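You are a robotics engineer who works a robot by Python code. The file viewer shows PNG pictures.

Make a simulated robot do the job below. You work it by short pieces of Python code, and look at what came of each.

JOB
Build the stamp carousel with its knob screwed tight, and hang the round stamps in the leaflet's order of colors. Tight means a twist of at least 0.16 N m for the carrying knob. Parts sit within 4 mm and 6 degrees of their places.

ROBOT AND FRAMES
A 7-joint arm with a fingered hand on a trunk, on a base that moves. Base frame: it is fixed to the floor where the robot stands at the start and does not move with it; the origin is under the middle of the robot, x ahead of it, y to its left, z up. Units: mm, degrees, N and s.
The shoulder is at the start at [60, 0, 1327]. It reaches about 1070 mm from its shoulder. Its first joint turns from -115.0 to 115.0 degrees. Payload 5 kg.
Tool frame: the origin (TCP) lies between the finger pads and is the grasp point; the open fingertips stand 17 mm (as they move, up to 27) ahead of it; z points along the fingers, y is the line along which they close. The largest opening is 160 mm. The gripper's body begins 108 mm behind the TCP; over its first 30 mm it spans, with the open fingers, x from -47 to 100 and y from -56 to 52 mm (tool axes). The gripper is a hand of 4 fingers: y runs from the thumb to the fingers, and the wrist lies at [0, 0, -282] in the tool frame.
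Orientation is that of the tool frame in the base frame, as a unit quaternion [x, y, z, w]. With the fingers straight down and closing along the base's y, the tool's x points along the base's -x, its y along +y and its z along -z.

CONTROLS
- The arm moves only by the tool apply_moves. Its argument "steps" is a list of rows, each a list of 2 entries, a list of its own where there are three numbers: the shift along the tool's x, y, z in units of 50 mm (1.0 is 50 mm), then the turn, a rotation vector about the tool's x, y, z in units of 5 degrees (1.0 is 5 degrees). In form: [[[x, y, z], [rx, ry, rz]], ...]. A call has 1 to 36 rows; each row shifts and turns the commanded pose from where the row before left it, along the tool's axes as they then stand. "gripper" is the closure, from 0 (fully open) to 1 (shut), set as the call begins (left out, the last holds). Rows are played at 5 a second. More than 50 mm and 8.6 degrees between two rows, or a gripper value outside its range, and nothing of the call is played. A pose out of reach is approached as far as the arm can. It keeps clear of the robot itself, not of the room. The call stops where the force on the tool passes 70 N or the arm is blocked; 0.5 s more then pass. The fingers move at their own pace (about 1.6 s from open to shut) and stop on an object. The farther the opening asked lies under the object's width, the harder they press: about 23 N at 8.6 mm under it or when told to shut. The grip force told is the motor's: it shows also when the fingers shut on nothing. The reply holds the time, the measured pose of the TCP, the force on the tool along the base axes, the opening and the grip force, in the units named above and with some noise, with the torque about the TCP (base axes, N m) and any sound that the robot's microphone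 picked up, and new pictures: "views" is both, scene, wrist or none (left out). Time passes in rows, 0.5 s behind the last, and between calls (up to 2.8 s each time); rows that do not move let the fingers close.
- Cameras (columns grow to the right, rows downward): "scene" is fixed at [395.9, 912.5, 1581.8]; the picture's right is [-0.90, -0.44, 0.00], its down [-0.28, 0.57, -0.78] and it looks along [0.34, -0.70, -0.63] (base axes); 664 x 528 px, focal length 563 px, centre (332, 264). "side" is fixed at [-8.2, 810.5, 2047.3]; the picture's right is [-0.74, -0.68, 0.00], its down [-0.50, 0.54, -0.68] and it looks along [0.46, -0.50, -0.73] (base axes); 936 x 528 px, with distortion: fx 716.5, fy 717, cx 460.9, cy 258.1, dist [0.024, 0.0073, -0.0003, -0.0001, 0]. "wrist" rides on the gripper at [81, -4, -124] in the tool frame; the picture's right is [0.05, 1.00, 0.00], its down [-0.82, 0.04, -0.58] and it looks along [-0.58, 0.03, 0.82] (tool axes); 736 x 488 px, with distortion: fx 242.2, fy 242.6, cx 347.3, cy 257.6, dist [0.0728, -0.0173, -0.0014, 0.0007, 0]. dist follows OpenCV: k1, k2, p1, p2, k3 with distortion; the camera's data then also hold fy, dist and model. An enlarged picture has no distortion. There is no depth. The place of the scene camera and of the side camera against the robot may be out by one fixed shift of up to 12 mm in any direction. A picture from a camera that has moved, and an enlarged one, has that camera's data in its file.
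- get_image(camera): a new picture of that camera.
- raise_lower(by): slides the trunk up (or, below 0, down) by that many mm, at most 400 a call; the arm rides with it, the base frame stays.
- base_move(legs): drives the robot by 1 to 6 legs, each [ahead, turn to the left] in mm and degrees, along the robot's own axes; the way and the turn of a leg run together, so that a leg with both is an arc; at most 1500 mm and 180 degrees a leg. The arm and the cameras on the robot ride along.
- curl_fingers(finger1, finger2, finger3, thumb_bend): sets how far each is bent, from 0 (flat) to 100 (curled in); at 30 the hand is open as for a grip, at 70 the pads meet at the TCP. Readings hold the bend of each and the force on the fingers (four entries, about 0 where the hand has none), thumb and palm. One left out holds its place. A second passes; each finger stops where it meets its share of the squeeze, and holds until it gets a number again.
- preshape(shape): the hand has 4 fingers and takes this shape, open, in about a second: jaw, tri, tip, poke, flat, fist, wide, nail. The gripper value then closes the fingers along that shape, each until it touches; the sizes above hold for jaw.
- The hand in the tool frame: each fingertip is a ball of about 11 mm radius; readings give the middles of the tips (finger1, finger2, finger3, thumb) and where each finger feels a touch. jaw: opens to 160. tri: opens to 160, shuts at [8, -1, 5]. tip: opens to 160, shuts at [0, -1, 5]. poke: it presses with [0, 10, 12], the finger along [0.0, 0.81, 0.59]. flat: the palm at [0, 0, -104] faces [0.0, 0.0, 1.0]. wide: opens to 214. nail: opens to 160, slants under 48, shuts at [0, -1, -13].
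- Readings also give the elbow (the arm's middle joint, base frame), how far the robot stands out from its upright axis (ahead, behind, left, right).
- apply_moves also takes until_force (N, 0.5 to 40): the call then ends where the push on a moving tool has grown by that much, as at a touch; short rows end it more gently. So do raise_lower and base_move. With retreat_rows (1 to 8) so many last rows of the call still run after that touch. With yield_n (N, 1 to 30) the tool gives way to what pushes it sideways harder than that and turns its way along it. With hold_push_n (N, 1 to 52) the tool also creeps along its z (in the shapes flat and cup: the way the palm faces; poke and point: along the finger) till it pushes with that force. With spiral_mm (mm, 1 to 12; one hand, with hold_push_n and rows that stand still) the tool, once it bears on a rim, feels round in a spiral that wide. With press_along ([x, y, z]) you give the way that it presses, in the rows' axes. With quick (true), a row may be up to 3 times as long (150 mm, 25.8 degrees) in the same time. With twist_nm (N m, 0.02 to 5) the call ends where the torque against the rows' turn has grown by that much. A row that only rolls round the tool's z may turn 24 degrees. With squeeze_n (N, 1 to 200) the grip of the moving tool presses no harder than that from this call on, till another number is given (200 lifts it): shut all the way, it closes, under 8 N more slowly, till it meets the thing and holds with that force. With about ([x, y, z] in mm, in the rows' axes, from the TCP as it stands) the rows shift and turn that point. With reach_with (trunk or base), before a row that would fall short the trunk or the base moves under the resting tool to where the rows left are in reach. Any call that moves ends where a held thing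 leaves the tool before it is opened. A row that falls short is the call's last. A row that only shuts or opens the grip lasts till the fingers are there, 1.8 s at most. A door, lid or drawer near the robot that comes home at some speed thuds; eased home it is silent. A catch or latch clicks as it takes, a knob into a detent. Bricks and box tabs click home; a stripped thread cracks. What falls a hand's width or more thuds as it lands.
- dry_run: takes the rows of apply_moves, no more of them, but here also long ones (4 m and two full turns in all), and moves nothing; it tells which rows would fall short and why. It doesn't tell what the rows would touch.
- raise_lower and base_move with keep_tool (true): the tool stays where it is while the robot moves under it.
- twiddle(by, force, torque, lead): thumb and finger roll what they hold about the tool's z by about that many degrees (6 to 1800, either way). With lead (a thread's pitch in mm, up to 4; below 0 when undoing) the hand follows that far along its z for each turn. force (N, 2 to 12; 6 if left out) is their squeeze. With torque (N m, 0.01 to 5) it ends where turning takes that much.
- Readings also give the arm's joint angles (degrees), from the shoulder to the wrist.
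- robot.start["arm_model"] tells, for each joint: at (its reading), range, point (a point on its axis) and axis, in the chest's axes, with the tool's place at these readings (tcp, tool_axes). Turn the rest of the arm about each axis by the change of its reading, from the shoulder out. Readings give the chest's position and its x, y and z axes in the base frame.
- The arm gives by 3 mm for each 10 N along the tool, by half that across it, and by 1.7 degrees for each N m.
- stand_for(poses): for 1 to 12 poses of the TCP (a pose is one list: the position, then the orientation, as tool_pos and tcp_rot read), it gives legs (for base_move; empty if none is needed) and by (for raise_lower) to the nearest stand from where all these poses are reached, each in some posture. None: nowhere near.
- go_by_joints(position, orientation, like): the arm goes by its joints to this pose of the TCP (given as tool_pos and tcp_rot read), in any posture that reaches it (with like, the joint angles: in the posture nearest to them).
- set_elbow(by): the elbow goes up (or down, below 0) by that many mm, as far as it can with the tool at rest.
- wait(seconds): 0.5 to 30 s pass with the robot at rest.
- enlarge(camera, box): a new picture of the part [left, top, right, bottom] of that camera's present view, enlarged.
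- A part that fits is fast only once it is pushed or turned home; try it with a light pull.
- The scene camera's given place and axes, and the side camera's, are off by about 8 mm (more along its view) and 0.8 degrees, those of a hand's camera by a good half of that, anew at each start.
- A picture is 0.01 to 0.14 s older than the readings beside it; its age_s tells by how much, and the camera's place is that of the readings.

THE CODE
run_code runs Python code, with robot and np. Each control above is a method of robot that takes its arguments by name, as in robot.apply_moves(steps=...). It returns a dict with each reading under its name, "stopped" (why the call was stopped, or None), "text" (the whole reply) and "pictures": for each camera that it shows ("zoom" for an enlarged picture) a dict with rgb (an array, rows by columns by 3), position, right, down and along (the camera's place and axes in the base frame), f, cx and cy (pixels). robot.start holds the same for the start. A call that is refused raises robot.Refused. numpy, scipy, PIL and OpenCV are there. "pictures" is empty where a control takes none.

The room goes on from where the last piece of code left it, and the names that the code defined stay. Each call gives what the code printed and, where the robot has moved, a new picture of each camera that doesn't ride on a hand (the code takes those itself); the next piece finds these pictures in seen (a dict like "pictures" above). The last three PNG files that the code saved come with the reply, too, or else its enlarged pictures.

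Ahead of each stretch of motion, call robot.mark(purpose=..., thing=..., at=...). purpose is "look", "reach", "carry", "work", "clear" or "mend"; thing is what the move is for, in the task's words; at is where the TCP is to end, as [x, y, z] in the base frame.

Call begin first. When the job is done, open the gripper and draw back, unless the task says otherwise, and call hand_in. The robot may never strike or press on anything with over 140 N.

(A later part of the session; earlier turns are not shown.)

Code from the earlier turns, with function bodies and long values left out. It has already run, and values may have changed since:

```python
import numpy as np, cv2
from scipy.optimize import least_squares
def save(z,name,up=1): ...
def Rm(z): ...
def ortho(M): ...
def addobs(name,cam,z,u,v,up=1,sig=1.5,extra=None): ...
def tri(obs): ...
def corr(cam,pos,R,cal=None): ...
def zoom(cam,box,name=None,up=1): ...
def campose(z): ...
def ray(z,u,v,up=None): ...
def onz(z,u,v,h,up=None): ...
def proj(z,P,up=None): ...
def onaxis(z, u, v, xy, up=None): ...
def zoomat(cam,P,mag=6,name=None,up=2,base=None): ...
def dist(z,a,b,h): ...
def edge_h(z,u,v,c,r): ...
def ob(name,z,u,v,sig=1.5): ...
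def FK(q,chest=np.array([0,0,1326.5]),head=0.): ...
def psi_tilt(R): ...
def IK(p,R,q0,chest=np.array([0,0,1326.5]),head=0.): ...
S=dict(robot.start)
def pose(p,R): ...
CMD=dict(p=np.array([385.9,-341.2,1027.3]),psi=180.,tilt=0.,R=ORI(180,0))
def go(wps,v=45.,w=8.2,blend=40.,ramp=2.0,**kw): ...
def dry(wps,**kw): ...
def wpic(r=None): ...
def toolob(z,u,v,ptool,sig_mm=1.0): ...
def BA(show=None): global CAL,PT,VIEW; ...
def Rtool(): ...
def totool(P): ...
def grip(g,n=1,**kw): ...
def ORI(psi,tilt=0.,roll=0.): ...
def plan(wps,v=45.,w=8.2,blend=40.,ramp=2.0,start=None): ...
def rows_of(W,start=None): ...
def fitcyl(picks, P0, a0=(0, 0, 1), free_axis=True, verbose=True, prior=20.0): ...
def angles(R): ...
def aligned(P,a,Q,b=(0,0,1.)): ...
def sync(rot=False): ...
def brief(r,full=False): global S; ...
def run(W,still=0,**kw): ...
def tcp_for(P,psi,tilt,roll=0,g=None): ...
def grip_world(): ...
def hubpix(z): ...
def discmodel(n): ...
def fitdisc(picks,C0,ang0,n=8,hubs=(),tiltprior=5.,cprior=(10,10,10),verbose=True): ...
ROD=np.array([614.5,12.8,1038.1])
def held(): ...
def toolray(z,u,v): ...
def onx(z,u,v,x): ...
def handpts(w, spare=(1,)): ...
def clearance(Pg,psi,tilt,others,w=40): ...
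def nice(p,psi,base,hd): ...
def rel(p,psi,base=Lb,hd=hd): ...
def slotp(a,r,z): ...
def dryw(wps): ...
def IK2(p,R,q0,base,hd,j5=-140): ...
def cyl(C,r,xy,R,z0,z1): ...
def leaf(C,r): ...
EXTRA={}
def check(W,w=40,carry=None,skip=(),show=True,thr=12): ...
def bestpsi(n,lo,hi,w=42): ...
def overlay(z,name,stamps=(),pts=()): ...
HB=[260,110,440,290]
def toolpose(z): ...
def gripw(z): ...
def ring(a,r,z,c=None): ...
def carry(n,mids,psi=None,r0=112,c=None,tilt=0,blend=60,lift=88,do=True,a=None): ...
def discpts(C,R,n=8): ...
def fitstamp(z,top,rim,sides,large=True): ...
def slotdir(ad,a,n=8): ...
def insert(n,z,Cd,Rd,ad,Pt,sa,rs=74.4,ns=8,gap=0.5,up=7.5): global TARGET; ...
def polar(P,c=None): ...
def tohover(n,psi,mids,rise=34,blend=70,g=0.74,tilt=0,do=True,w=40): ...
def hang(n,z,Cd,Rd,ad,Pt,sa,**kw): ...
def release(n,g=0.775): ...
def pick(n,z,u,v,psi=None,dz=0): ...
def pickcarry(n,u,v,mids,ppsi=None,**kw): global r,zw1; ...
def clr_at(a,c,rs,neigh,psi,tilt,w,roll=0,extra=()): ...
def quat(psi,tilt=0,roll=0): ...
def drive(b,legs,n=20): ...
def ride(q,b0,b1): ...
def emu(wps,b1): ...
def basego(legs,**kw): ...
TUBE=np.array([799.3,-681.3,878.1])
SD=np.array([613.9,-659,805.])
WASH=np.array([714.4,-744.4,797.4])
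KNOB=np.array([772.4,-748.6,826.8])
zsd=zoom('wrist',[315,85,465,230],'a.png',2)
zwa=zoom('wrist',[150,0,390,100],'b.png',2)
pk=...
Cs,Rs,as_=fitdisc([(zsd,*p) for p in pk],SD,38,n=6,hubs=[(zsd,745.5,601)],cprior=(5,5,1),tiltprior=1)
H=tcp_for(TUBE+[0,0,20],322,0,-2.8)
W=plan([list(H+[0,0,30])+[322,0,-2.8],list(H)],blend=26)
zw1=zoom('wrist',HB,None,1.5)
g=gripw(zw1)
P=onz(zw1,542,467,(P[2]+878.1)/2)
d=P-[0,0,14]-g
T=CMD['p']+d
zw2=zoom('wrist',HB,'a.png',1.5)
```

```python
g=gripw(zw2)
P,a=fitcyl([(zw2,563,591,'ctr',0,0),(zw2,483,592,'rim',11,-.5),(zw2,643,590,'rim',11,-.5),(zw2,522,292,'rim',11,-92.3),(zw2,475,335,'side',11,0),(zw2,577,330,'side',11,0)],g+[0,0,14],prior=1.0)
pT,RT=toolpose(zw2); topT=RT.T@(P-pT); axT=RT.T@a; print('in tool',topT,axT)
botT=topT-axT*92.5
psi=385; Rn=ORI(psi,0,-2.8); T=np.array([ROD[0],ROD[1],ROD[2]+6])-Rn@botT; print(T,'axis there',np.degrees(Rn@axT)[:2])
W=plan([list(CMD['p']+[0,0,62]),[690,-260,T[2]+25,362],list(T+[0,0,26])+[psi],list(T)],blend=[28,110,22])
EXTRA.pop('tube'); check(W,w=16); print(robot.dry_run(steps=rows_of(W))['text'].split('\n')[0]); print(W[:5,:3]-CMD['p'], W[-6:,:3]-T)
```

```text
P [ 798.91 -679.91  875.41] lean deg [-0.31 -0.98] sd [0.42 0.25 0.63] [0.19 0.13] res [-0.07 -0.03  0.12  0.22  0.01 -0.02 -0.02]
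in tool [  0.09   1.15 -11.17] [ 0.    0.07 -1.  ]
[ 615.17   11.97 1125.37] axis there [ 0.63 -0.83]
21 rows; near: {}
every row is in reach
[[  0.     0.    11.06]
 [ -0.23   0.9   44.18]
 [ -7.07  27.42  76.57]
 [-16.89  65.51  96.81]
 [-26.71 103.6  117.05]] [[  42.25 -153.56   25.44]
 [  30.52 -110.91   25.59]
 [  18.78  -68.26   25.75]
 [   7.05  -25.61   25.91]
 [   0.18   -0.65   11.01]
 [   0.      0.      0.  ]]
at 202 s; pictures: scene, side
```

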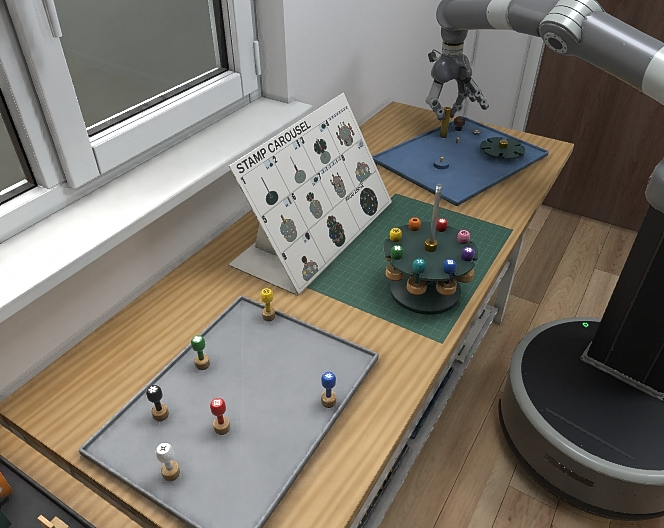

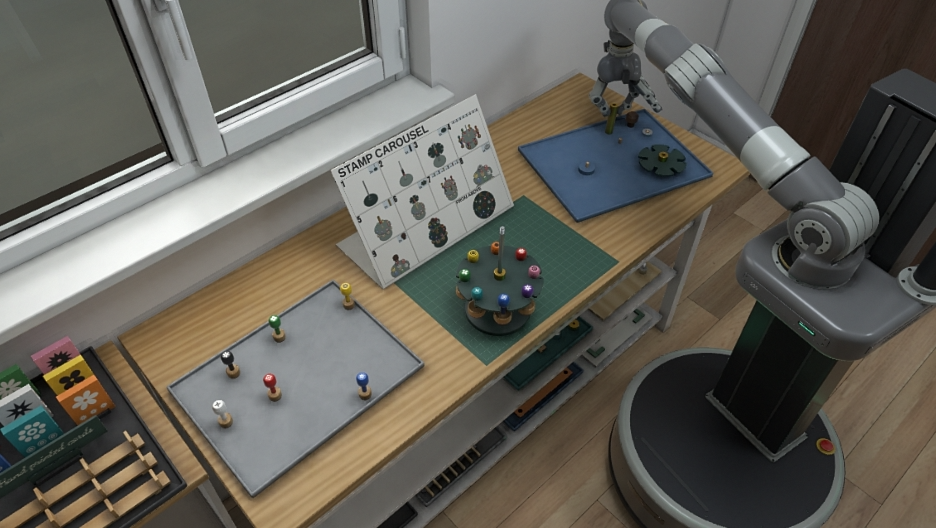

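```python
W=plan([list(CMD['p']+[0,0,62]),[690,-260,T[2]+25,362],list(T+[0,0,26])+[psi],list(T)],blend=[26,110,22],ramp=3.5)
robot.mark(purpose='carry',thing='brass tube',at=[614.5,13,988])
r=run(W,still=2,views='wrist')
zw=zoom('wrist',[300,130,400,280],'a.png',2)
zs=zoomat('side',ROD+[0,0,40],6,'b.png',1.6); zc=zoomat('scene',ROD+[0,0,40],6,'c.png',1.8)
```

```text
t 207.2 stop - pos [618.7, 11.4, 1128.5] d [ 3.53 -0.57  3.13] drot [ 0.45  0.01 -0.15] F [0.1, 0.4, -0.1] T [0.0, 0.0, -0.02] w 14.5 gf 15.1
   q [15.9, 31.6, -35.0, 70.4, -134.0, -100.1, -56.5] chest [118.8, -415.0, 1106.7] ff [0.1, 14.5, 0.0, 0.0, 14.4, 0.0] tips [[29.8, 95.4, 4.0], [0.6, 18.6, 6.3], [-30.2, 102.6, 2.9], [-0.2, -19.6, 3.9]]
    {'mean force': [-0.11, 0.01, -0.54], 'touch': [None, [1.1, 10.0, 6.0], None, [-0.7, -10.2, 5.1]]}
at 207 s; pictures: scene, side, a.png, b.png, c.png
```

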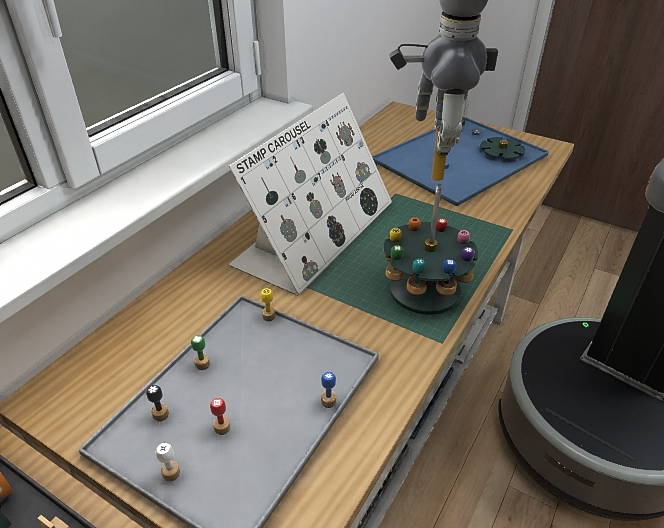

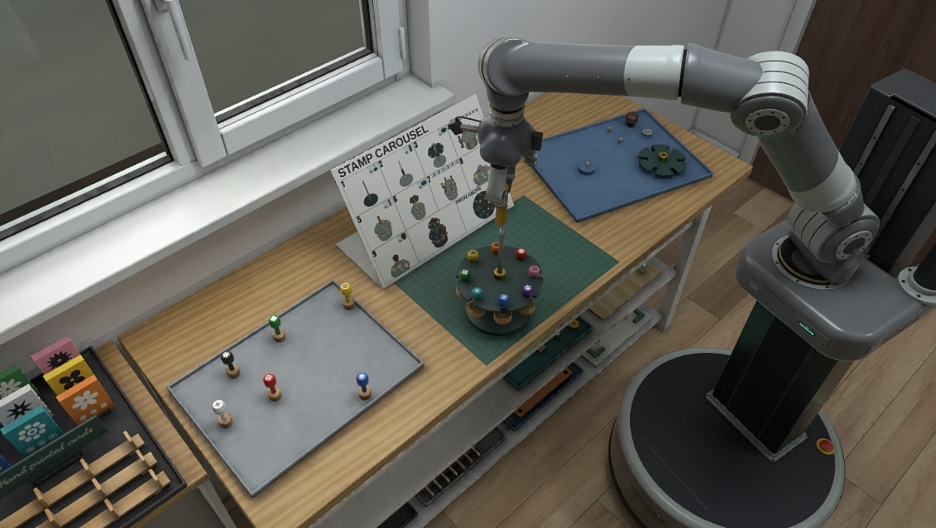

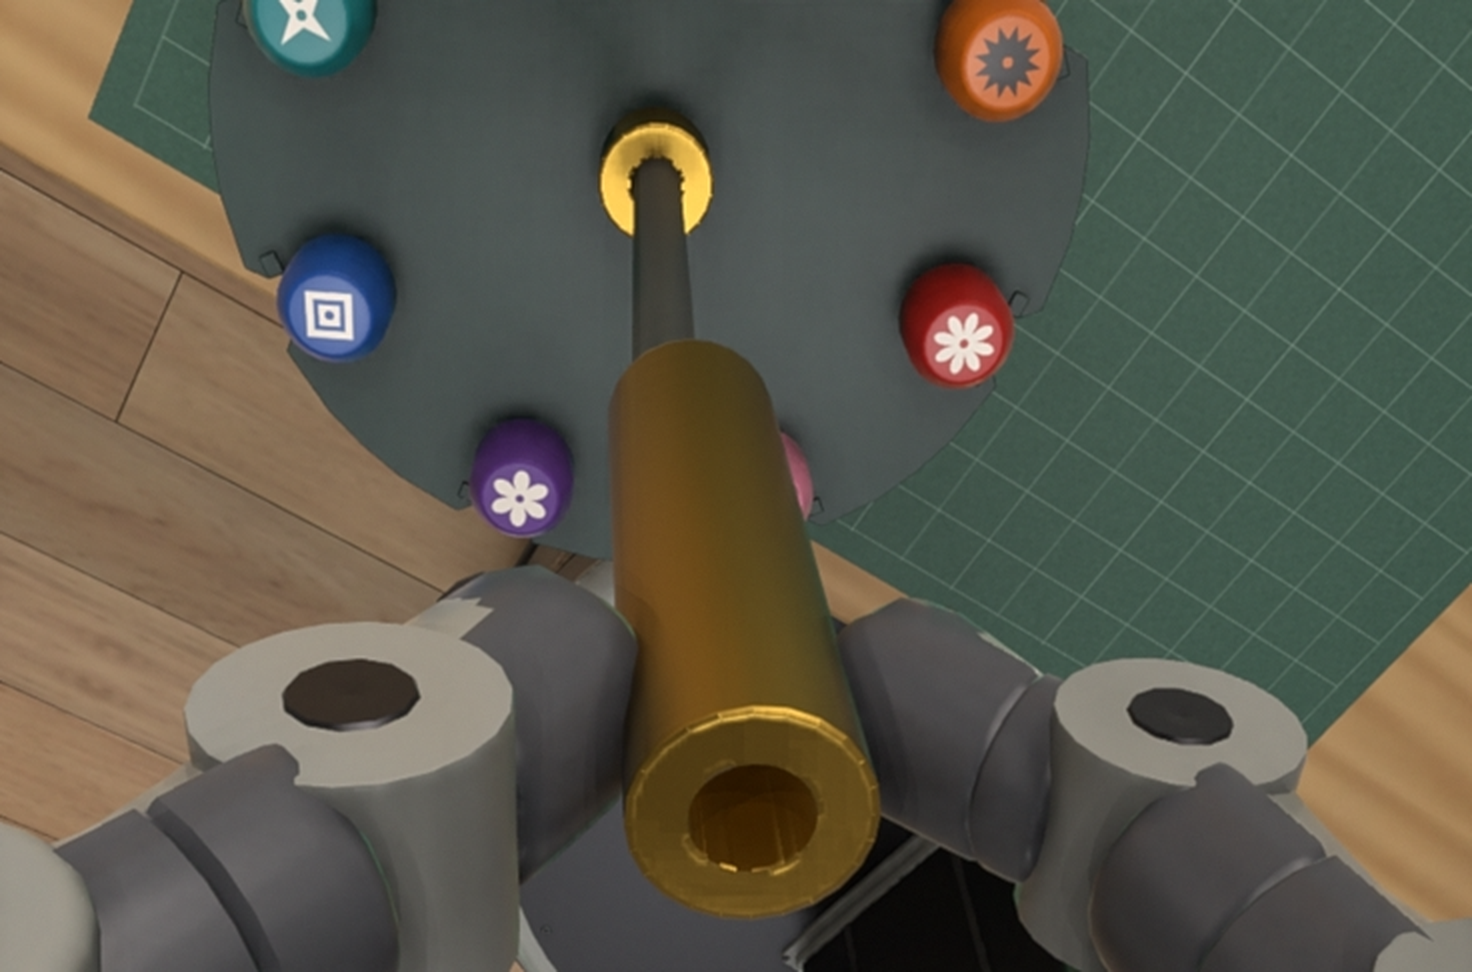

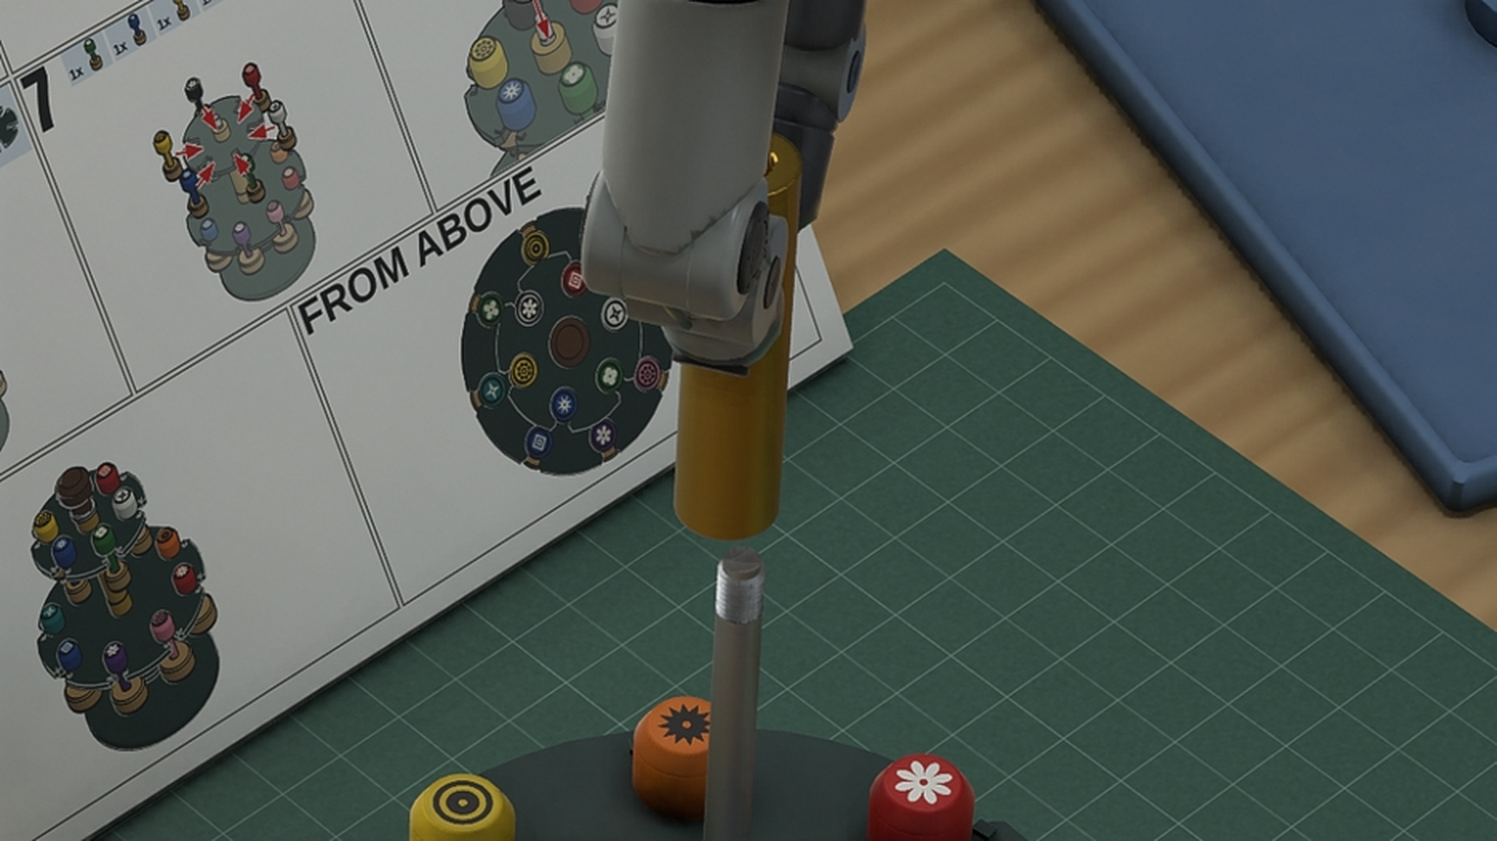

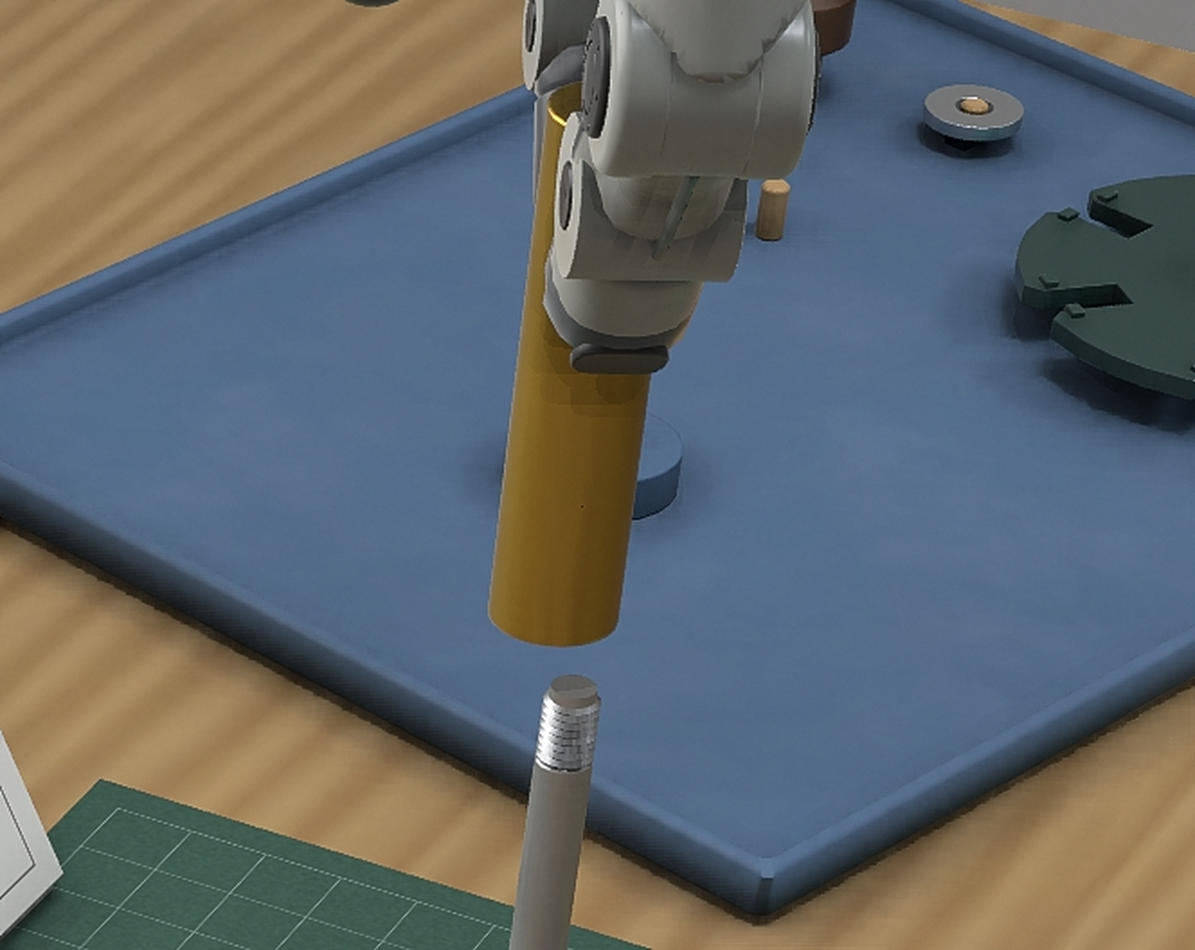

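```python
from scipy.ndimage import map_coordinates, gaussian_filter1d
def edge(z,u,v,ang=0,span=6,half=6):
    # refine an edge point (upscaled pixel coords); ang = direction of the normal in the picture
    up=z['up']; im=z['rgb'].astype(float); n=np.array([np.cos(np.radians(ang)),np.sin(np.radians(ang))]); t=np.array([-n[1],n[0]])
    s=np.arange(-span-4,span+4.01,0.2); prof=np.zeros((len(s),3))
    for k in np.linspace(-half,half,9):
        P=np.array([u,v])+s[:,None]*n+k*t; X=(P[:,0]+.5)/up-.5; Y=(P[:,1]+.5)/up-.5
        prof+=np.stack([map_coordinates(im[...,c],[Y,X],order=3,mode='nearest') for c in range(3)],1)
    g=np.linalg.norm(gaussian_filter1d(prof,5,axis=0,order=1),axis=1); g[np.abs(s)>span]=0
    q=np.array([u,v])+s[np.argmax(g)]*n; return float(q[0]),float(q[1])
def shifted(z,d):
    z2=dict(z); z2['dpos']=np.array(z.get('dpos',np.zeros(3)))+d; return z2
E=lambda z,*a,**k:(z,*edge(z,*a,**k))
for q in [E(zc,489,600),E(zc,620,618),E(zc,553,646,90),E(zc,516,370),E(zc,649,385),E(zc,530,790),E(zc,588,790),E(zc,573,675,90),E(zc,549,690,half=1),E(zc,597,692,half=1)]: print(q[1:])
```

```text
(487.99999999999994, 600.0)
(618.1999999999999, 618.0)
(553.0, 646.0)
(515.0, 370.0)
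(649.1999999999999, 385.0)
(529.5999999999999, 790.0)
(589.5999999999999, 790.0)
(573.0, 674.4)
(553.1999999999999, 690.0)
(597.4, 692.0)
at 207 s; pictures: none, as the robot has not moved
```

```python
if 'campose0' not in globals(): campose0=campose
def campose(z):
    p,R=campose0(z); return p+z.get('dpos',0),R
def cylres(picks,P,a):
    out=[]
    for z,u,v,k,r,s in picks:
        p,d=ray(z,u,v)
        if k=='side': n=np.cross(d,a);n/=np.linalg.norm(n); out.append(abs((p-P)@n)-r)
        elif k=='rim':
            C=P+a*s; t=((C-p)@a)/(d@a); q=p+t*d-C; rho=np.linalg.norm(q); e=q/rho
            n=np.cross(d,np.cross(a,e)); n/=np.linalg.norm(n); out.append((rho-r)*abs(e@n))
        else:
            q=P+a*s-p; e1=np.cross(d,[0,0,1]);e1/=np.linalg.norm(e1); out+=[q@e1,q@np.cross(d,e1)]
    return np.array(out)
def regrod(z,picks):
    def f(x):
        z['dpos']=x; return np.r_[cylres([(z,*p) for p in picks],ROD,np.array([0,0,1.])),x*0.02]
    s=least_squares(f,np.zeros(3)); z['dpos']=s.x; print('dpos',s.x,'res',s.fun[:-3])
e=edge
regrod(zc,[(*e(zc,530,790),'side',5,0),(*e(zc,588,790),'side',5,0),(*e(zc,519,880),'side',5,0),(*e(zc,579,880),'side',5,0),(*e(zc,573,675,90,half=3),'rim',4,0)])
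regrod(zs,[(*e(zs,714,645),'side',5,0),(*e(zs,761,645),'side',5,0),(*e(zs,712,685),'side',5,0),(*e(zs,759,685),'side',5,0),(*e(zs,740,548,90,half=3),'rim',4,0)])
regrod(zw,[(*e(zw,632,330),'side',5,0),(*e(zw,692,325),'side',5,0),(*e(zw,633,290),'side',5,0),(*e(zw,690,290),'side',5,0),(656.5,180,'ctr',0,906.5-ROD[2])])
pk=[(*E(zc,489,600),'side',11,0),(*E(zc,620,605),'side',11,0),(*E(zc,553,646,90,half=3),'rim',11,0.3),(*E(zc,516,370),'side',11,0),(*E(zc,649,385),'side',11,0),(*E(zc,536,200),'side',11,0),
    (*E(zs,675,495),'side',11,0),(*E(zs,779,495),'side',11,0),(*E(zs,726,540,90,half=3),'rim',11,0.3),(*E(zs,679,385),'side',11,0),(*E(zs,788,380),'side',11,0),(*E(zs,797,240),'side',11,0),
    (*E(zw,610,420),'side',11,0),(*E(zw,778,425),'side',11,0),(*E(zw,614,540),'side',11,0),(*E(zw,818,570),'side',11,0),(*E(zw,690,339,90,half=3),'rim',11,0.3),(zw,752,812,'ctr',0,92.5)]
B,a=fitcyl(pk,ROD+[0,0,8]); print(B-ROD)
p,R=toolpose(zw); print('axis in tool',R.T@a, 'tube bottom in tool',R.T@(B-p-zw['dpos']))
```

```text
dpos [ 0.13 -0.5  -0.33] res [ 0.04  0.09 -0.01 -0.06  0.  ]
dpos [ 0.54 -0.78 -1.09] res [-0.02  0.05  0.1   0.03  0.  ]
dpos [ 0.7  -4.24  3.38] res [-0.01 -0.06 -0.03  0.01  0.01 -0.01]
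P [ 619.76   12.29 1050.7 ] lean deg [ 0.72 -1.68] sd [0.07 0.1  0.13] [0.09 0.11] res [ 0.21 -0.22  0.46  0.35 -0.34 -0.04 -0.04 -0.1   0.37 -0.05 -0.09 -0.28 -0.12  0.19  0.06  0.02 -1.01 -0.    0.62]
[ 5.26 -0.51 12.6 ]
axis in tool [ 0.    0.07 -1.  ] tube bottom in tool [ 0.54 -5.93 82.2 ]
at 207 s; pictures: none, as the robot has not moved
```

```python
B,a=fitcyl(pk[:-2],ROD+[0,0,8]); print(B-ROD)
B2,a2=fitcyl(pk[:12],ROD+[0,0,8]); print(B2-ROD)
print(S['tool_pos'],toolpose(zw)[0], ROD)
```

```text
P [ 619.96   12.18 1050.08] lean deg [ 0.64 -1.41] sd [0.08 0.11 0.14] [0.12 0.19] res [ 0.05 -0.05 -0.03  0.19 -0.18 -0.19 -0.12 -0.01  0.04 -0.19  0.05 -0.07  0.08  0.02  0.07  0.03]
[ 5.46 -0.62 11.98]
P [ 620.13   11.84 1049.86] lean deg [ 0.5  -1.14] sd [0.16 0.28 0.22] [0.22 0.43] res [-0.03  0.03 -0.09  0.16 -0.15 -0.19 -0.05 -0.08  0.1  -0.14  0.01 -0.08]
[ 5.63 -0.96 11.76]
[618.7, 11.4, 1128.5] [ 619.39   13.97 1129.7 ] [ 614.5   12.8 1038.1]
at 207 s; pictures: none, as the robot has not moved
```

```python
Bc=B+(CMD['p']-np.array(S['tool_pos']))
wp=aligned(Bc,a,Bc+(ROD+[0,0,2.5]-B)); print(wp)
r=go([wp],v=5,ramp=1,still=1,until_force=3,views='wrist')
dc,ds=zc['dpos'],zs['dpos']
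def look3(P=ROD+[0,0,20],wb=[300,130,400,280]):
    global zw,zs,zc
    zw=zoom('wrist',wb,'a.png',2)
    zs=zoomat('side',P,6,'b.png',1.6); zc=zoomat('scene',P,6,'c.png',1.8); zs['dpos']=ds; zc['dpos']=dc
look3(ROD+[0,0,40])
```

```text
[np.float64(608.846843689261), np.float64(14.52327806967019), np.float64(1115.8725772630244), np.float64(385.00118745694726), np.float64(0.01905843426471935), np.float64(-4.343732932589416)]
t 208.4 stop - pos [610.3, 13.6, 1120.1] d [ 1.45 -0.92  4.23] drot [ 0.43  0.21 -0.27] F [-0.3, -0.1, -1.0] T [0.0, -0.01, 0.04] w 14.5 gf 14.5
   q [13.9, 31.4, -35.5, 72.3, -136.0, -98.4, -56.0] chest [118.7, -415.1, 1106.7] ff [0.0, 14.5, 0.1, 0.0, 14.5, 0.0] tips [[29.8, 95.4, 4.0], [0.6, 18.6, 6.3], [-29.5, 102.2, 2.2], [-0.2, -19.6, 3.9]]
    {'touch': [None, [1.1, 9.5, 5.8], None, [-1.6, -9.4, 4.2]]}
at 208 s; pictures: scene, side, a.png, b.png, c.png
```

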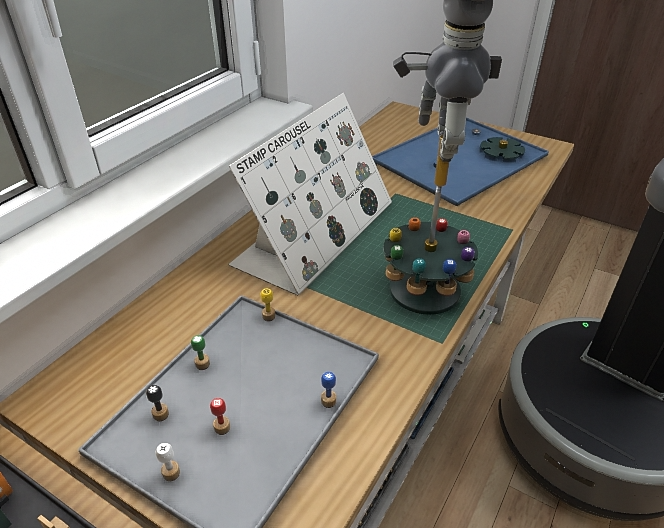

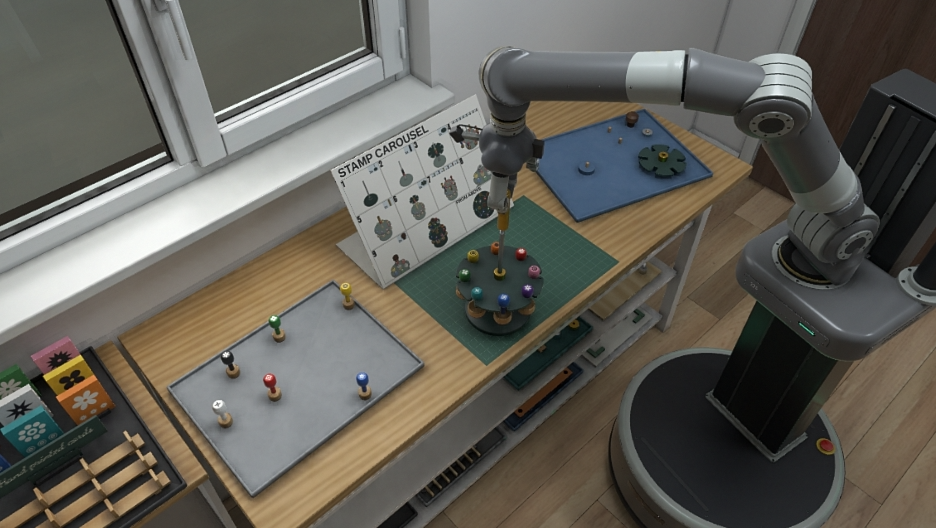

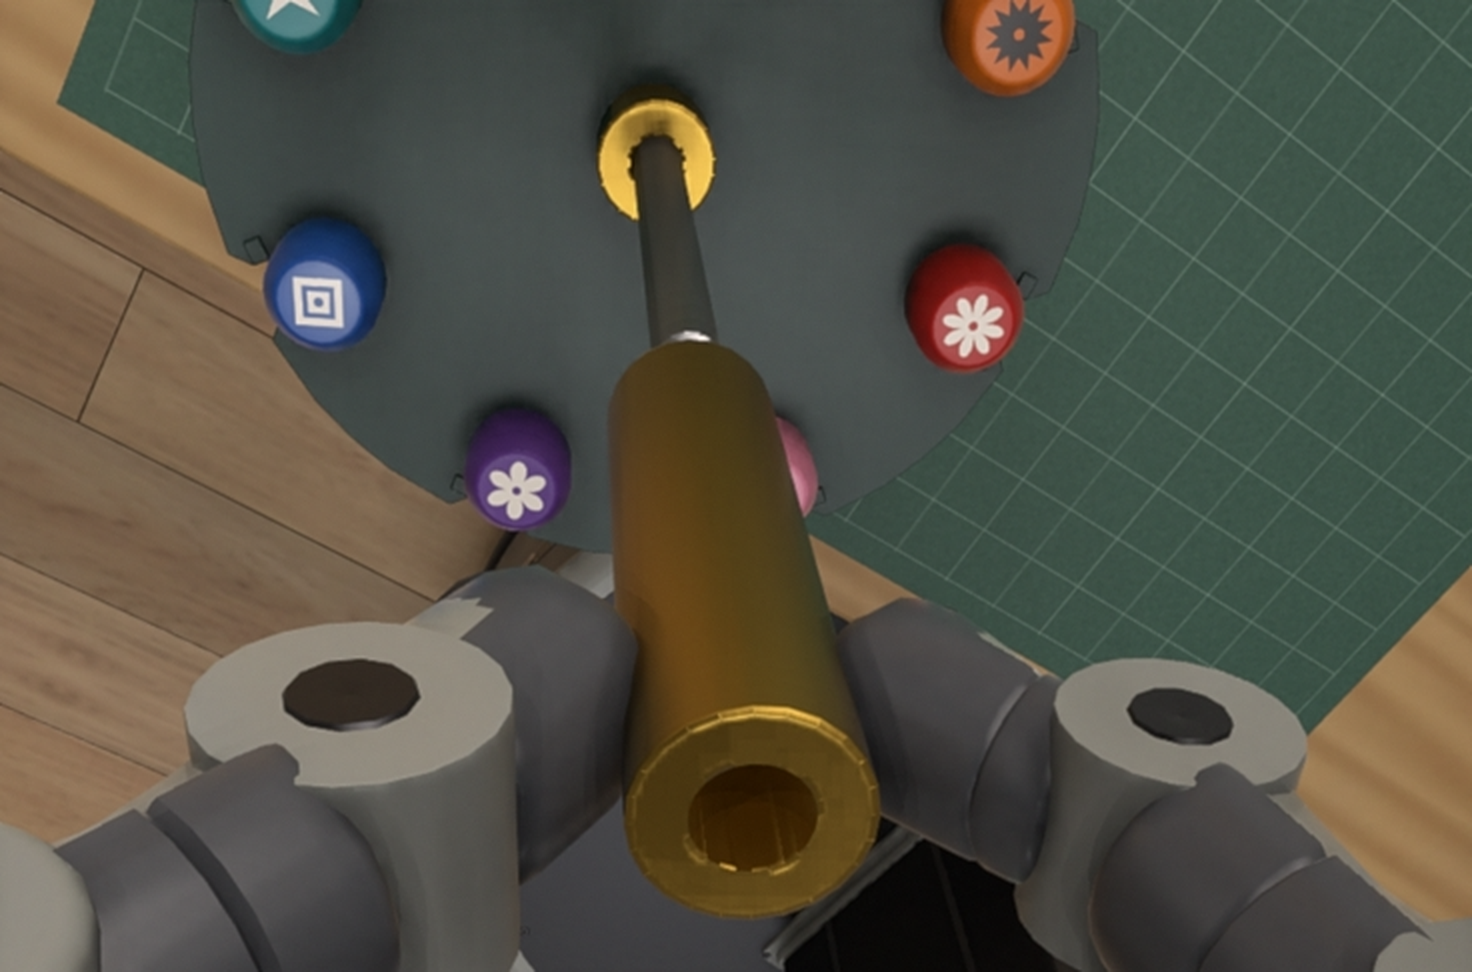

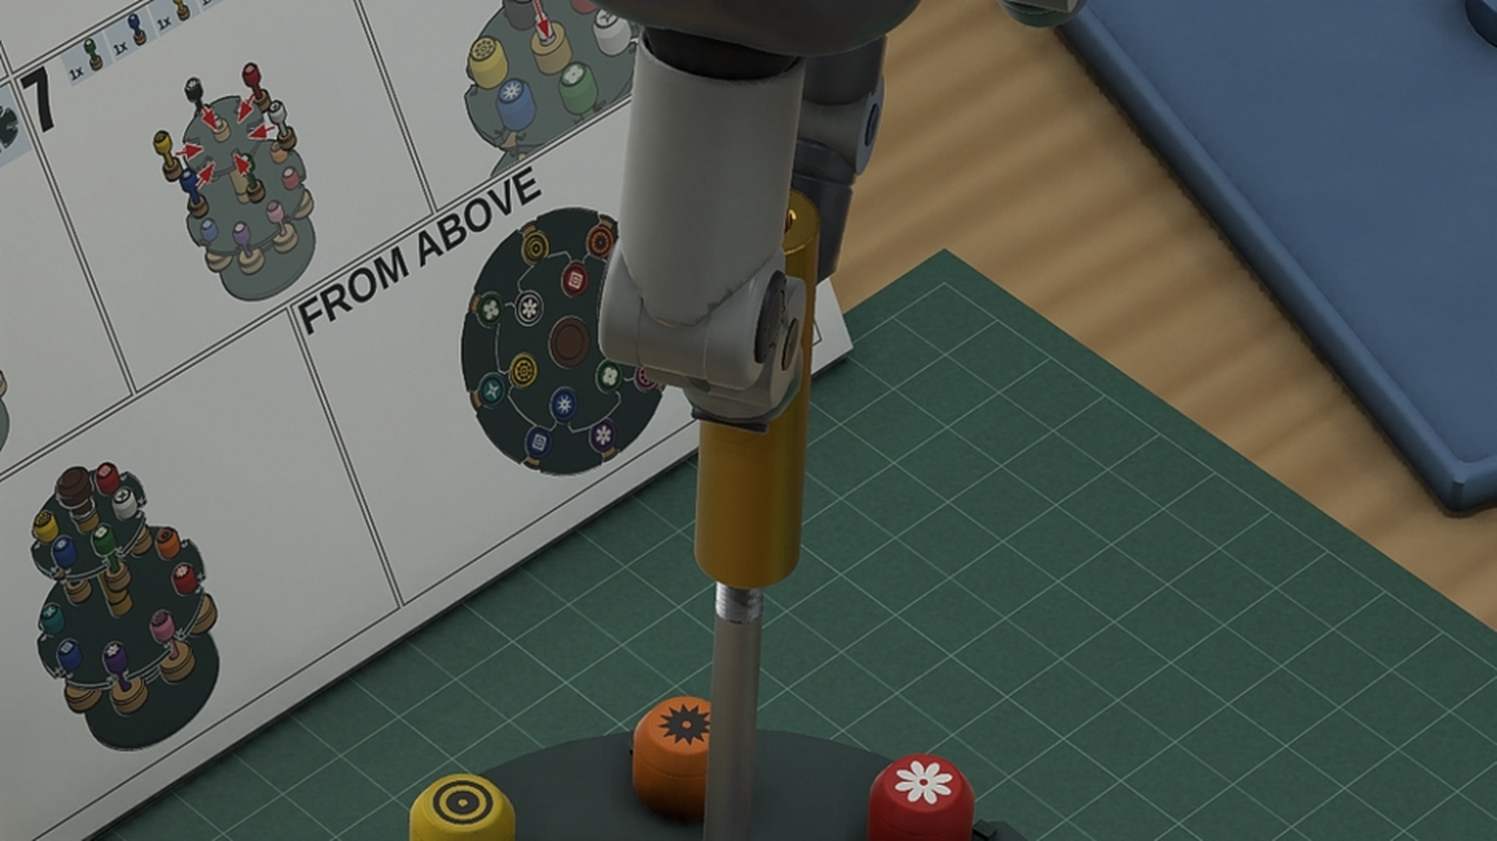

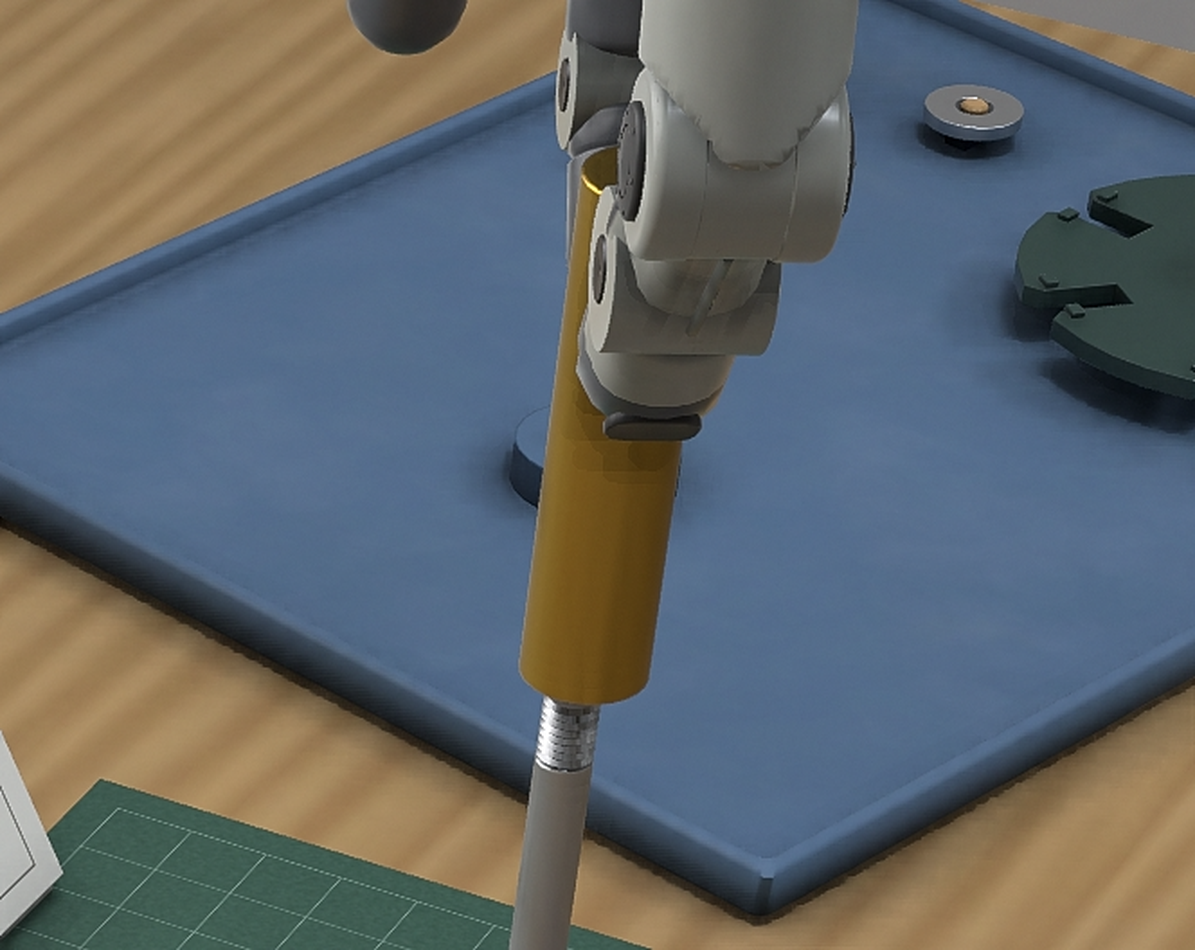

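```python
regrod(zw,[(*e(zw,649,315),'side',5,0),(*e(zw,714,315),'side',5,0),(*e(zw,644,270),'side',5,0),(*e(zw,705,270),'side',5,0),(657,160,'ctr',0,906.5-ROD[2])])
pk=[(*E(zc,521,655),'side',11,0),(*E(zc,652,665),'side',11,0),(*E(zc,586,705,90,half=3),'rim',11,0.3),(*E(zc,553,400),'side',11,0),(*E(zc,677,470,span=4),'side',11,0),(*E(zc,570,260,span=3),'side',11,0),
    (*E(zs,696,540),'side',11,0),(*E(zs,800,540),'side',11,0),(*E(zs,748,587,90,half=3),'rim',11,0.3),(*E(zs,699,445),'side',11,0),(*E(zs,808,420),'side',11,0),(*E(zs,815,300),'side',11,0),
    (*E(zw,610,420),'side',11,0),(*E(zw,774,405),'side',11,0),(*E(zw,614,540),'side',11,0),(*E(zw,818,570),'side',11,0)]
B,a=fitcyl(pk,ROD+[0,0,3]); print(B-ROD)
```

```text
dpos [ 1.98 -3.96  3.93] res [-0.01 -0.01 -0.03 -0.06  0.03 -0.01]
P [ 613.14   12.84 1041.03] lean deg [ 0.21 -0.27] sd [0.08 0.11 0.15] [0.11 0.18] res [-0.28 -0.12  0.01  0.18  0.21 -0.28  0.05 -0.14 -0.01 -0.26 -0.34 -0.18 -0.08 -0.08 -0.08  0.1 ]
[-1.36  0.04  2.93]
at 208 s; pictures: none, as the robot has not moved
```

```python
def down(dxy,steps,**kw):
    q=np.r_[CMD['p'],CMD['psi'],CMD['tilt'],CMD['roll']]; W=[]
    for s in steps:
        w=q.copy(); w[:2]+=dxy; w[2]-=s; W.append(w)
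    return run(np.array(W),**kw)
z0=S['tool_pos'][2]
r=down([1.35,0],[0.6,1.5,3,4.5,6,8,11,16]+list(np.linspace(26,126,11))+[131,134,136],until_force=3,views='wrist')
print('went down',z0-S['tool_pos'][2])
look3(np.r_[ROD[:2],S['tool_pos'][2]-50])
```

```text
t 215.7 stop stopped in row 22: the force on the tool changed by as much as was ask pos [612.2, 14.1, 984.9] d [ 2.   -0.42  0.  ] drot [ 0.43  0.21 -0.27] F [-0.5, -0.3, 0.7] T [0.0, 0.02, 0.03] w 14.5 gf 15.5
   q [12.4, 37.3, -35.7, 84.5, -139.6, -77.4, -67.2] chest [118.7, -415.2, 1106.7] ff [0.0, 15.1, 0.1, 0.0, 14.7, 0.0] tips [[29.8, 95.4, 4.0], [-0.3, 17.6, 5.9], [-29.5, 102.2, 2.2], [-0.2, -19.6, 3.9]]
    {'touch': [None, [1.6, 10.7, 5.7], None, [-1.0, -11.2, 5.3]]}
went down 135.19999999999993
at 216 s; pictures: scene, side, a.png, b.png, c.png
```

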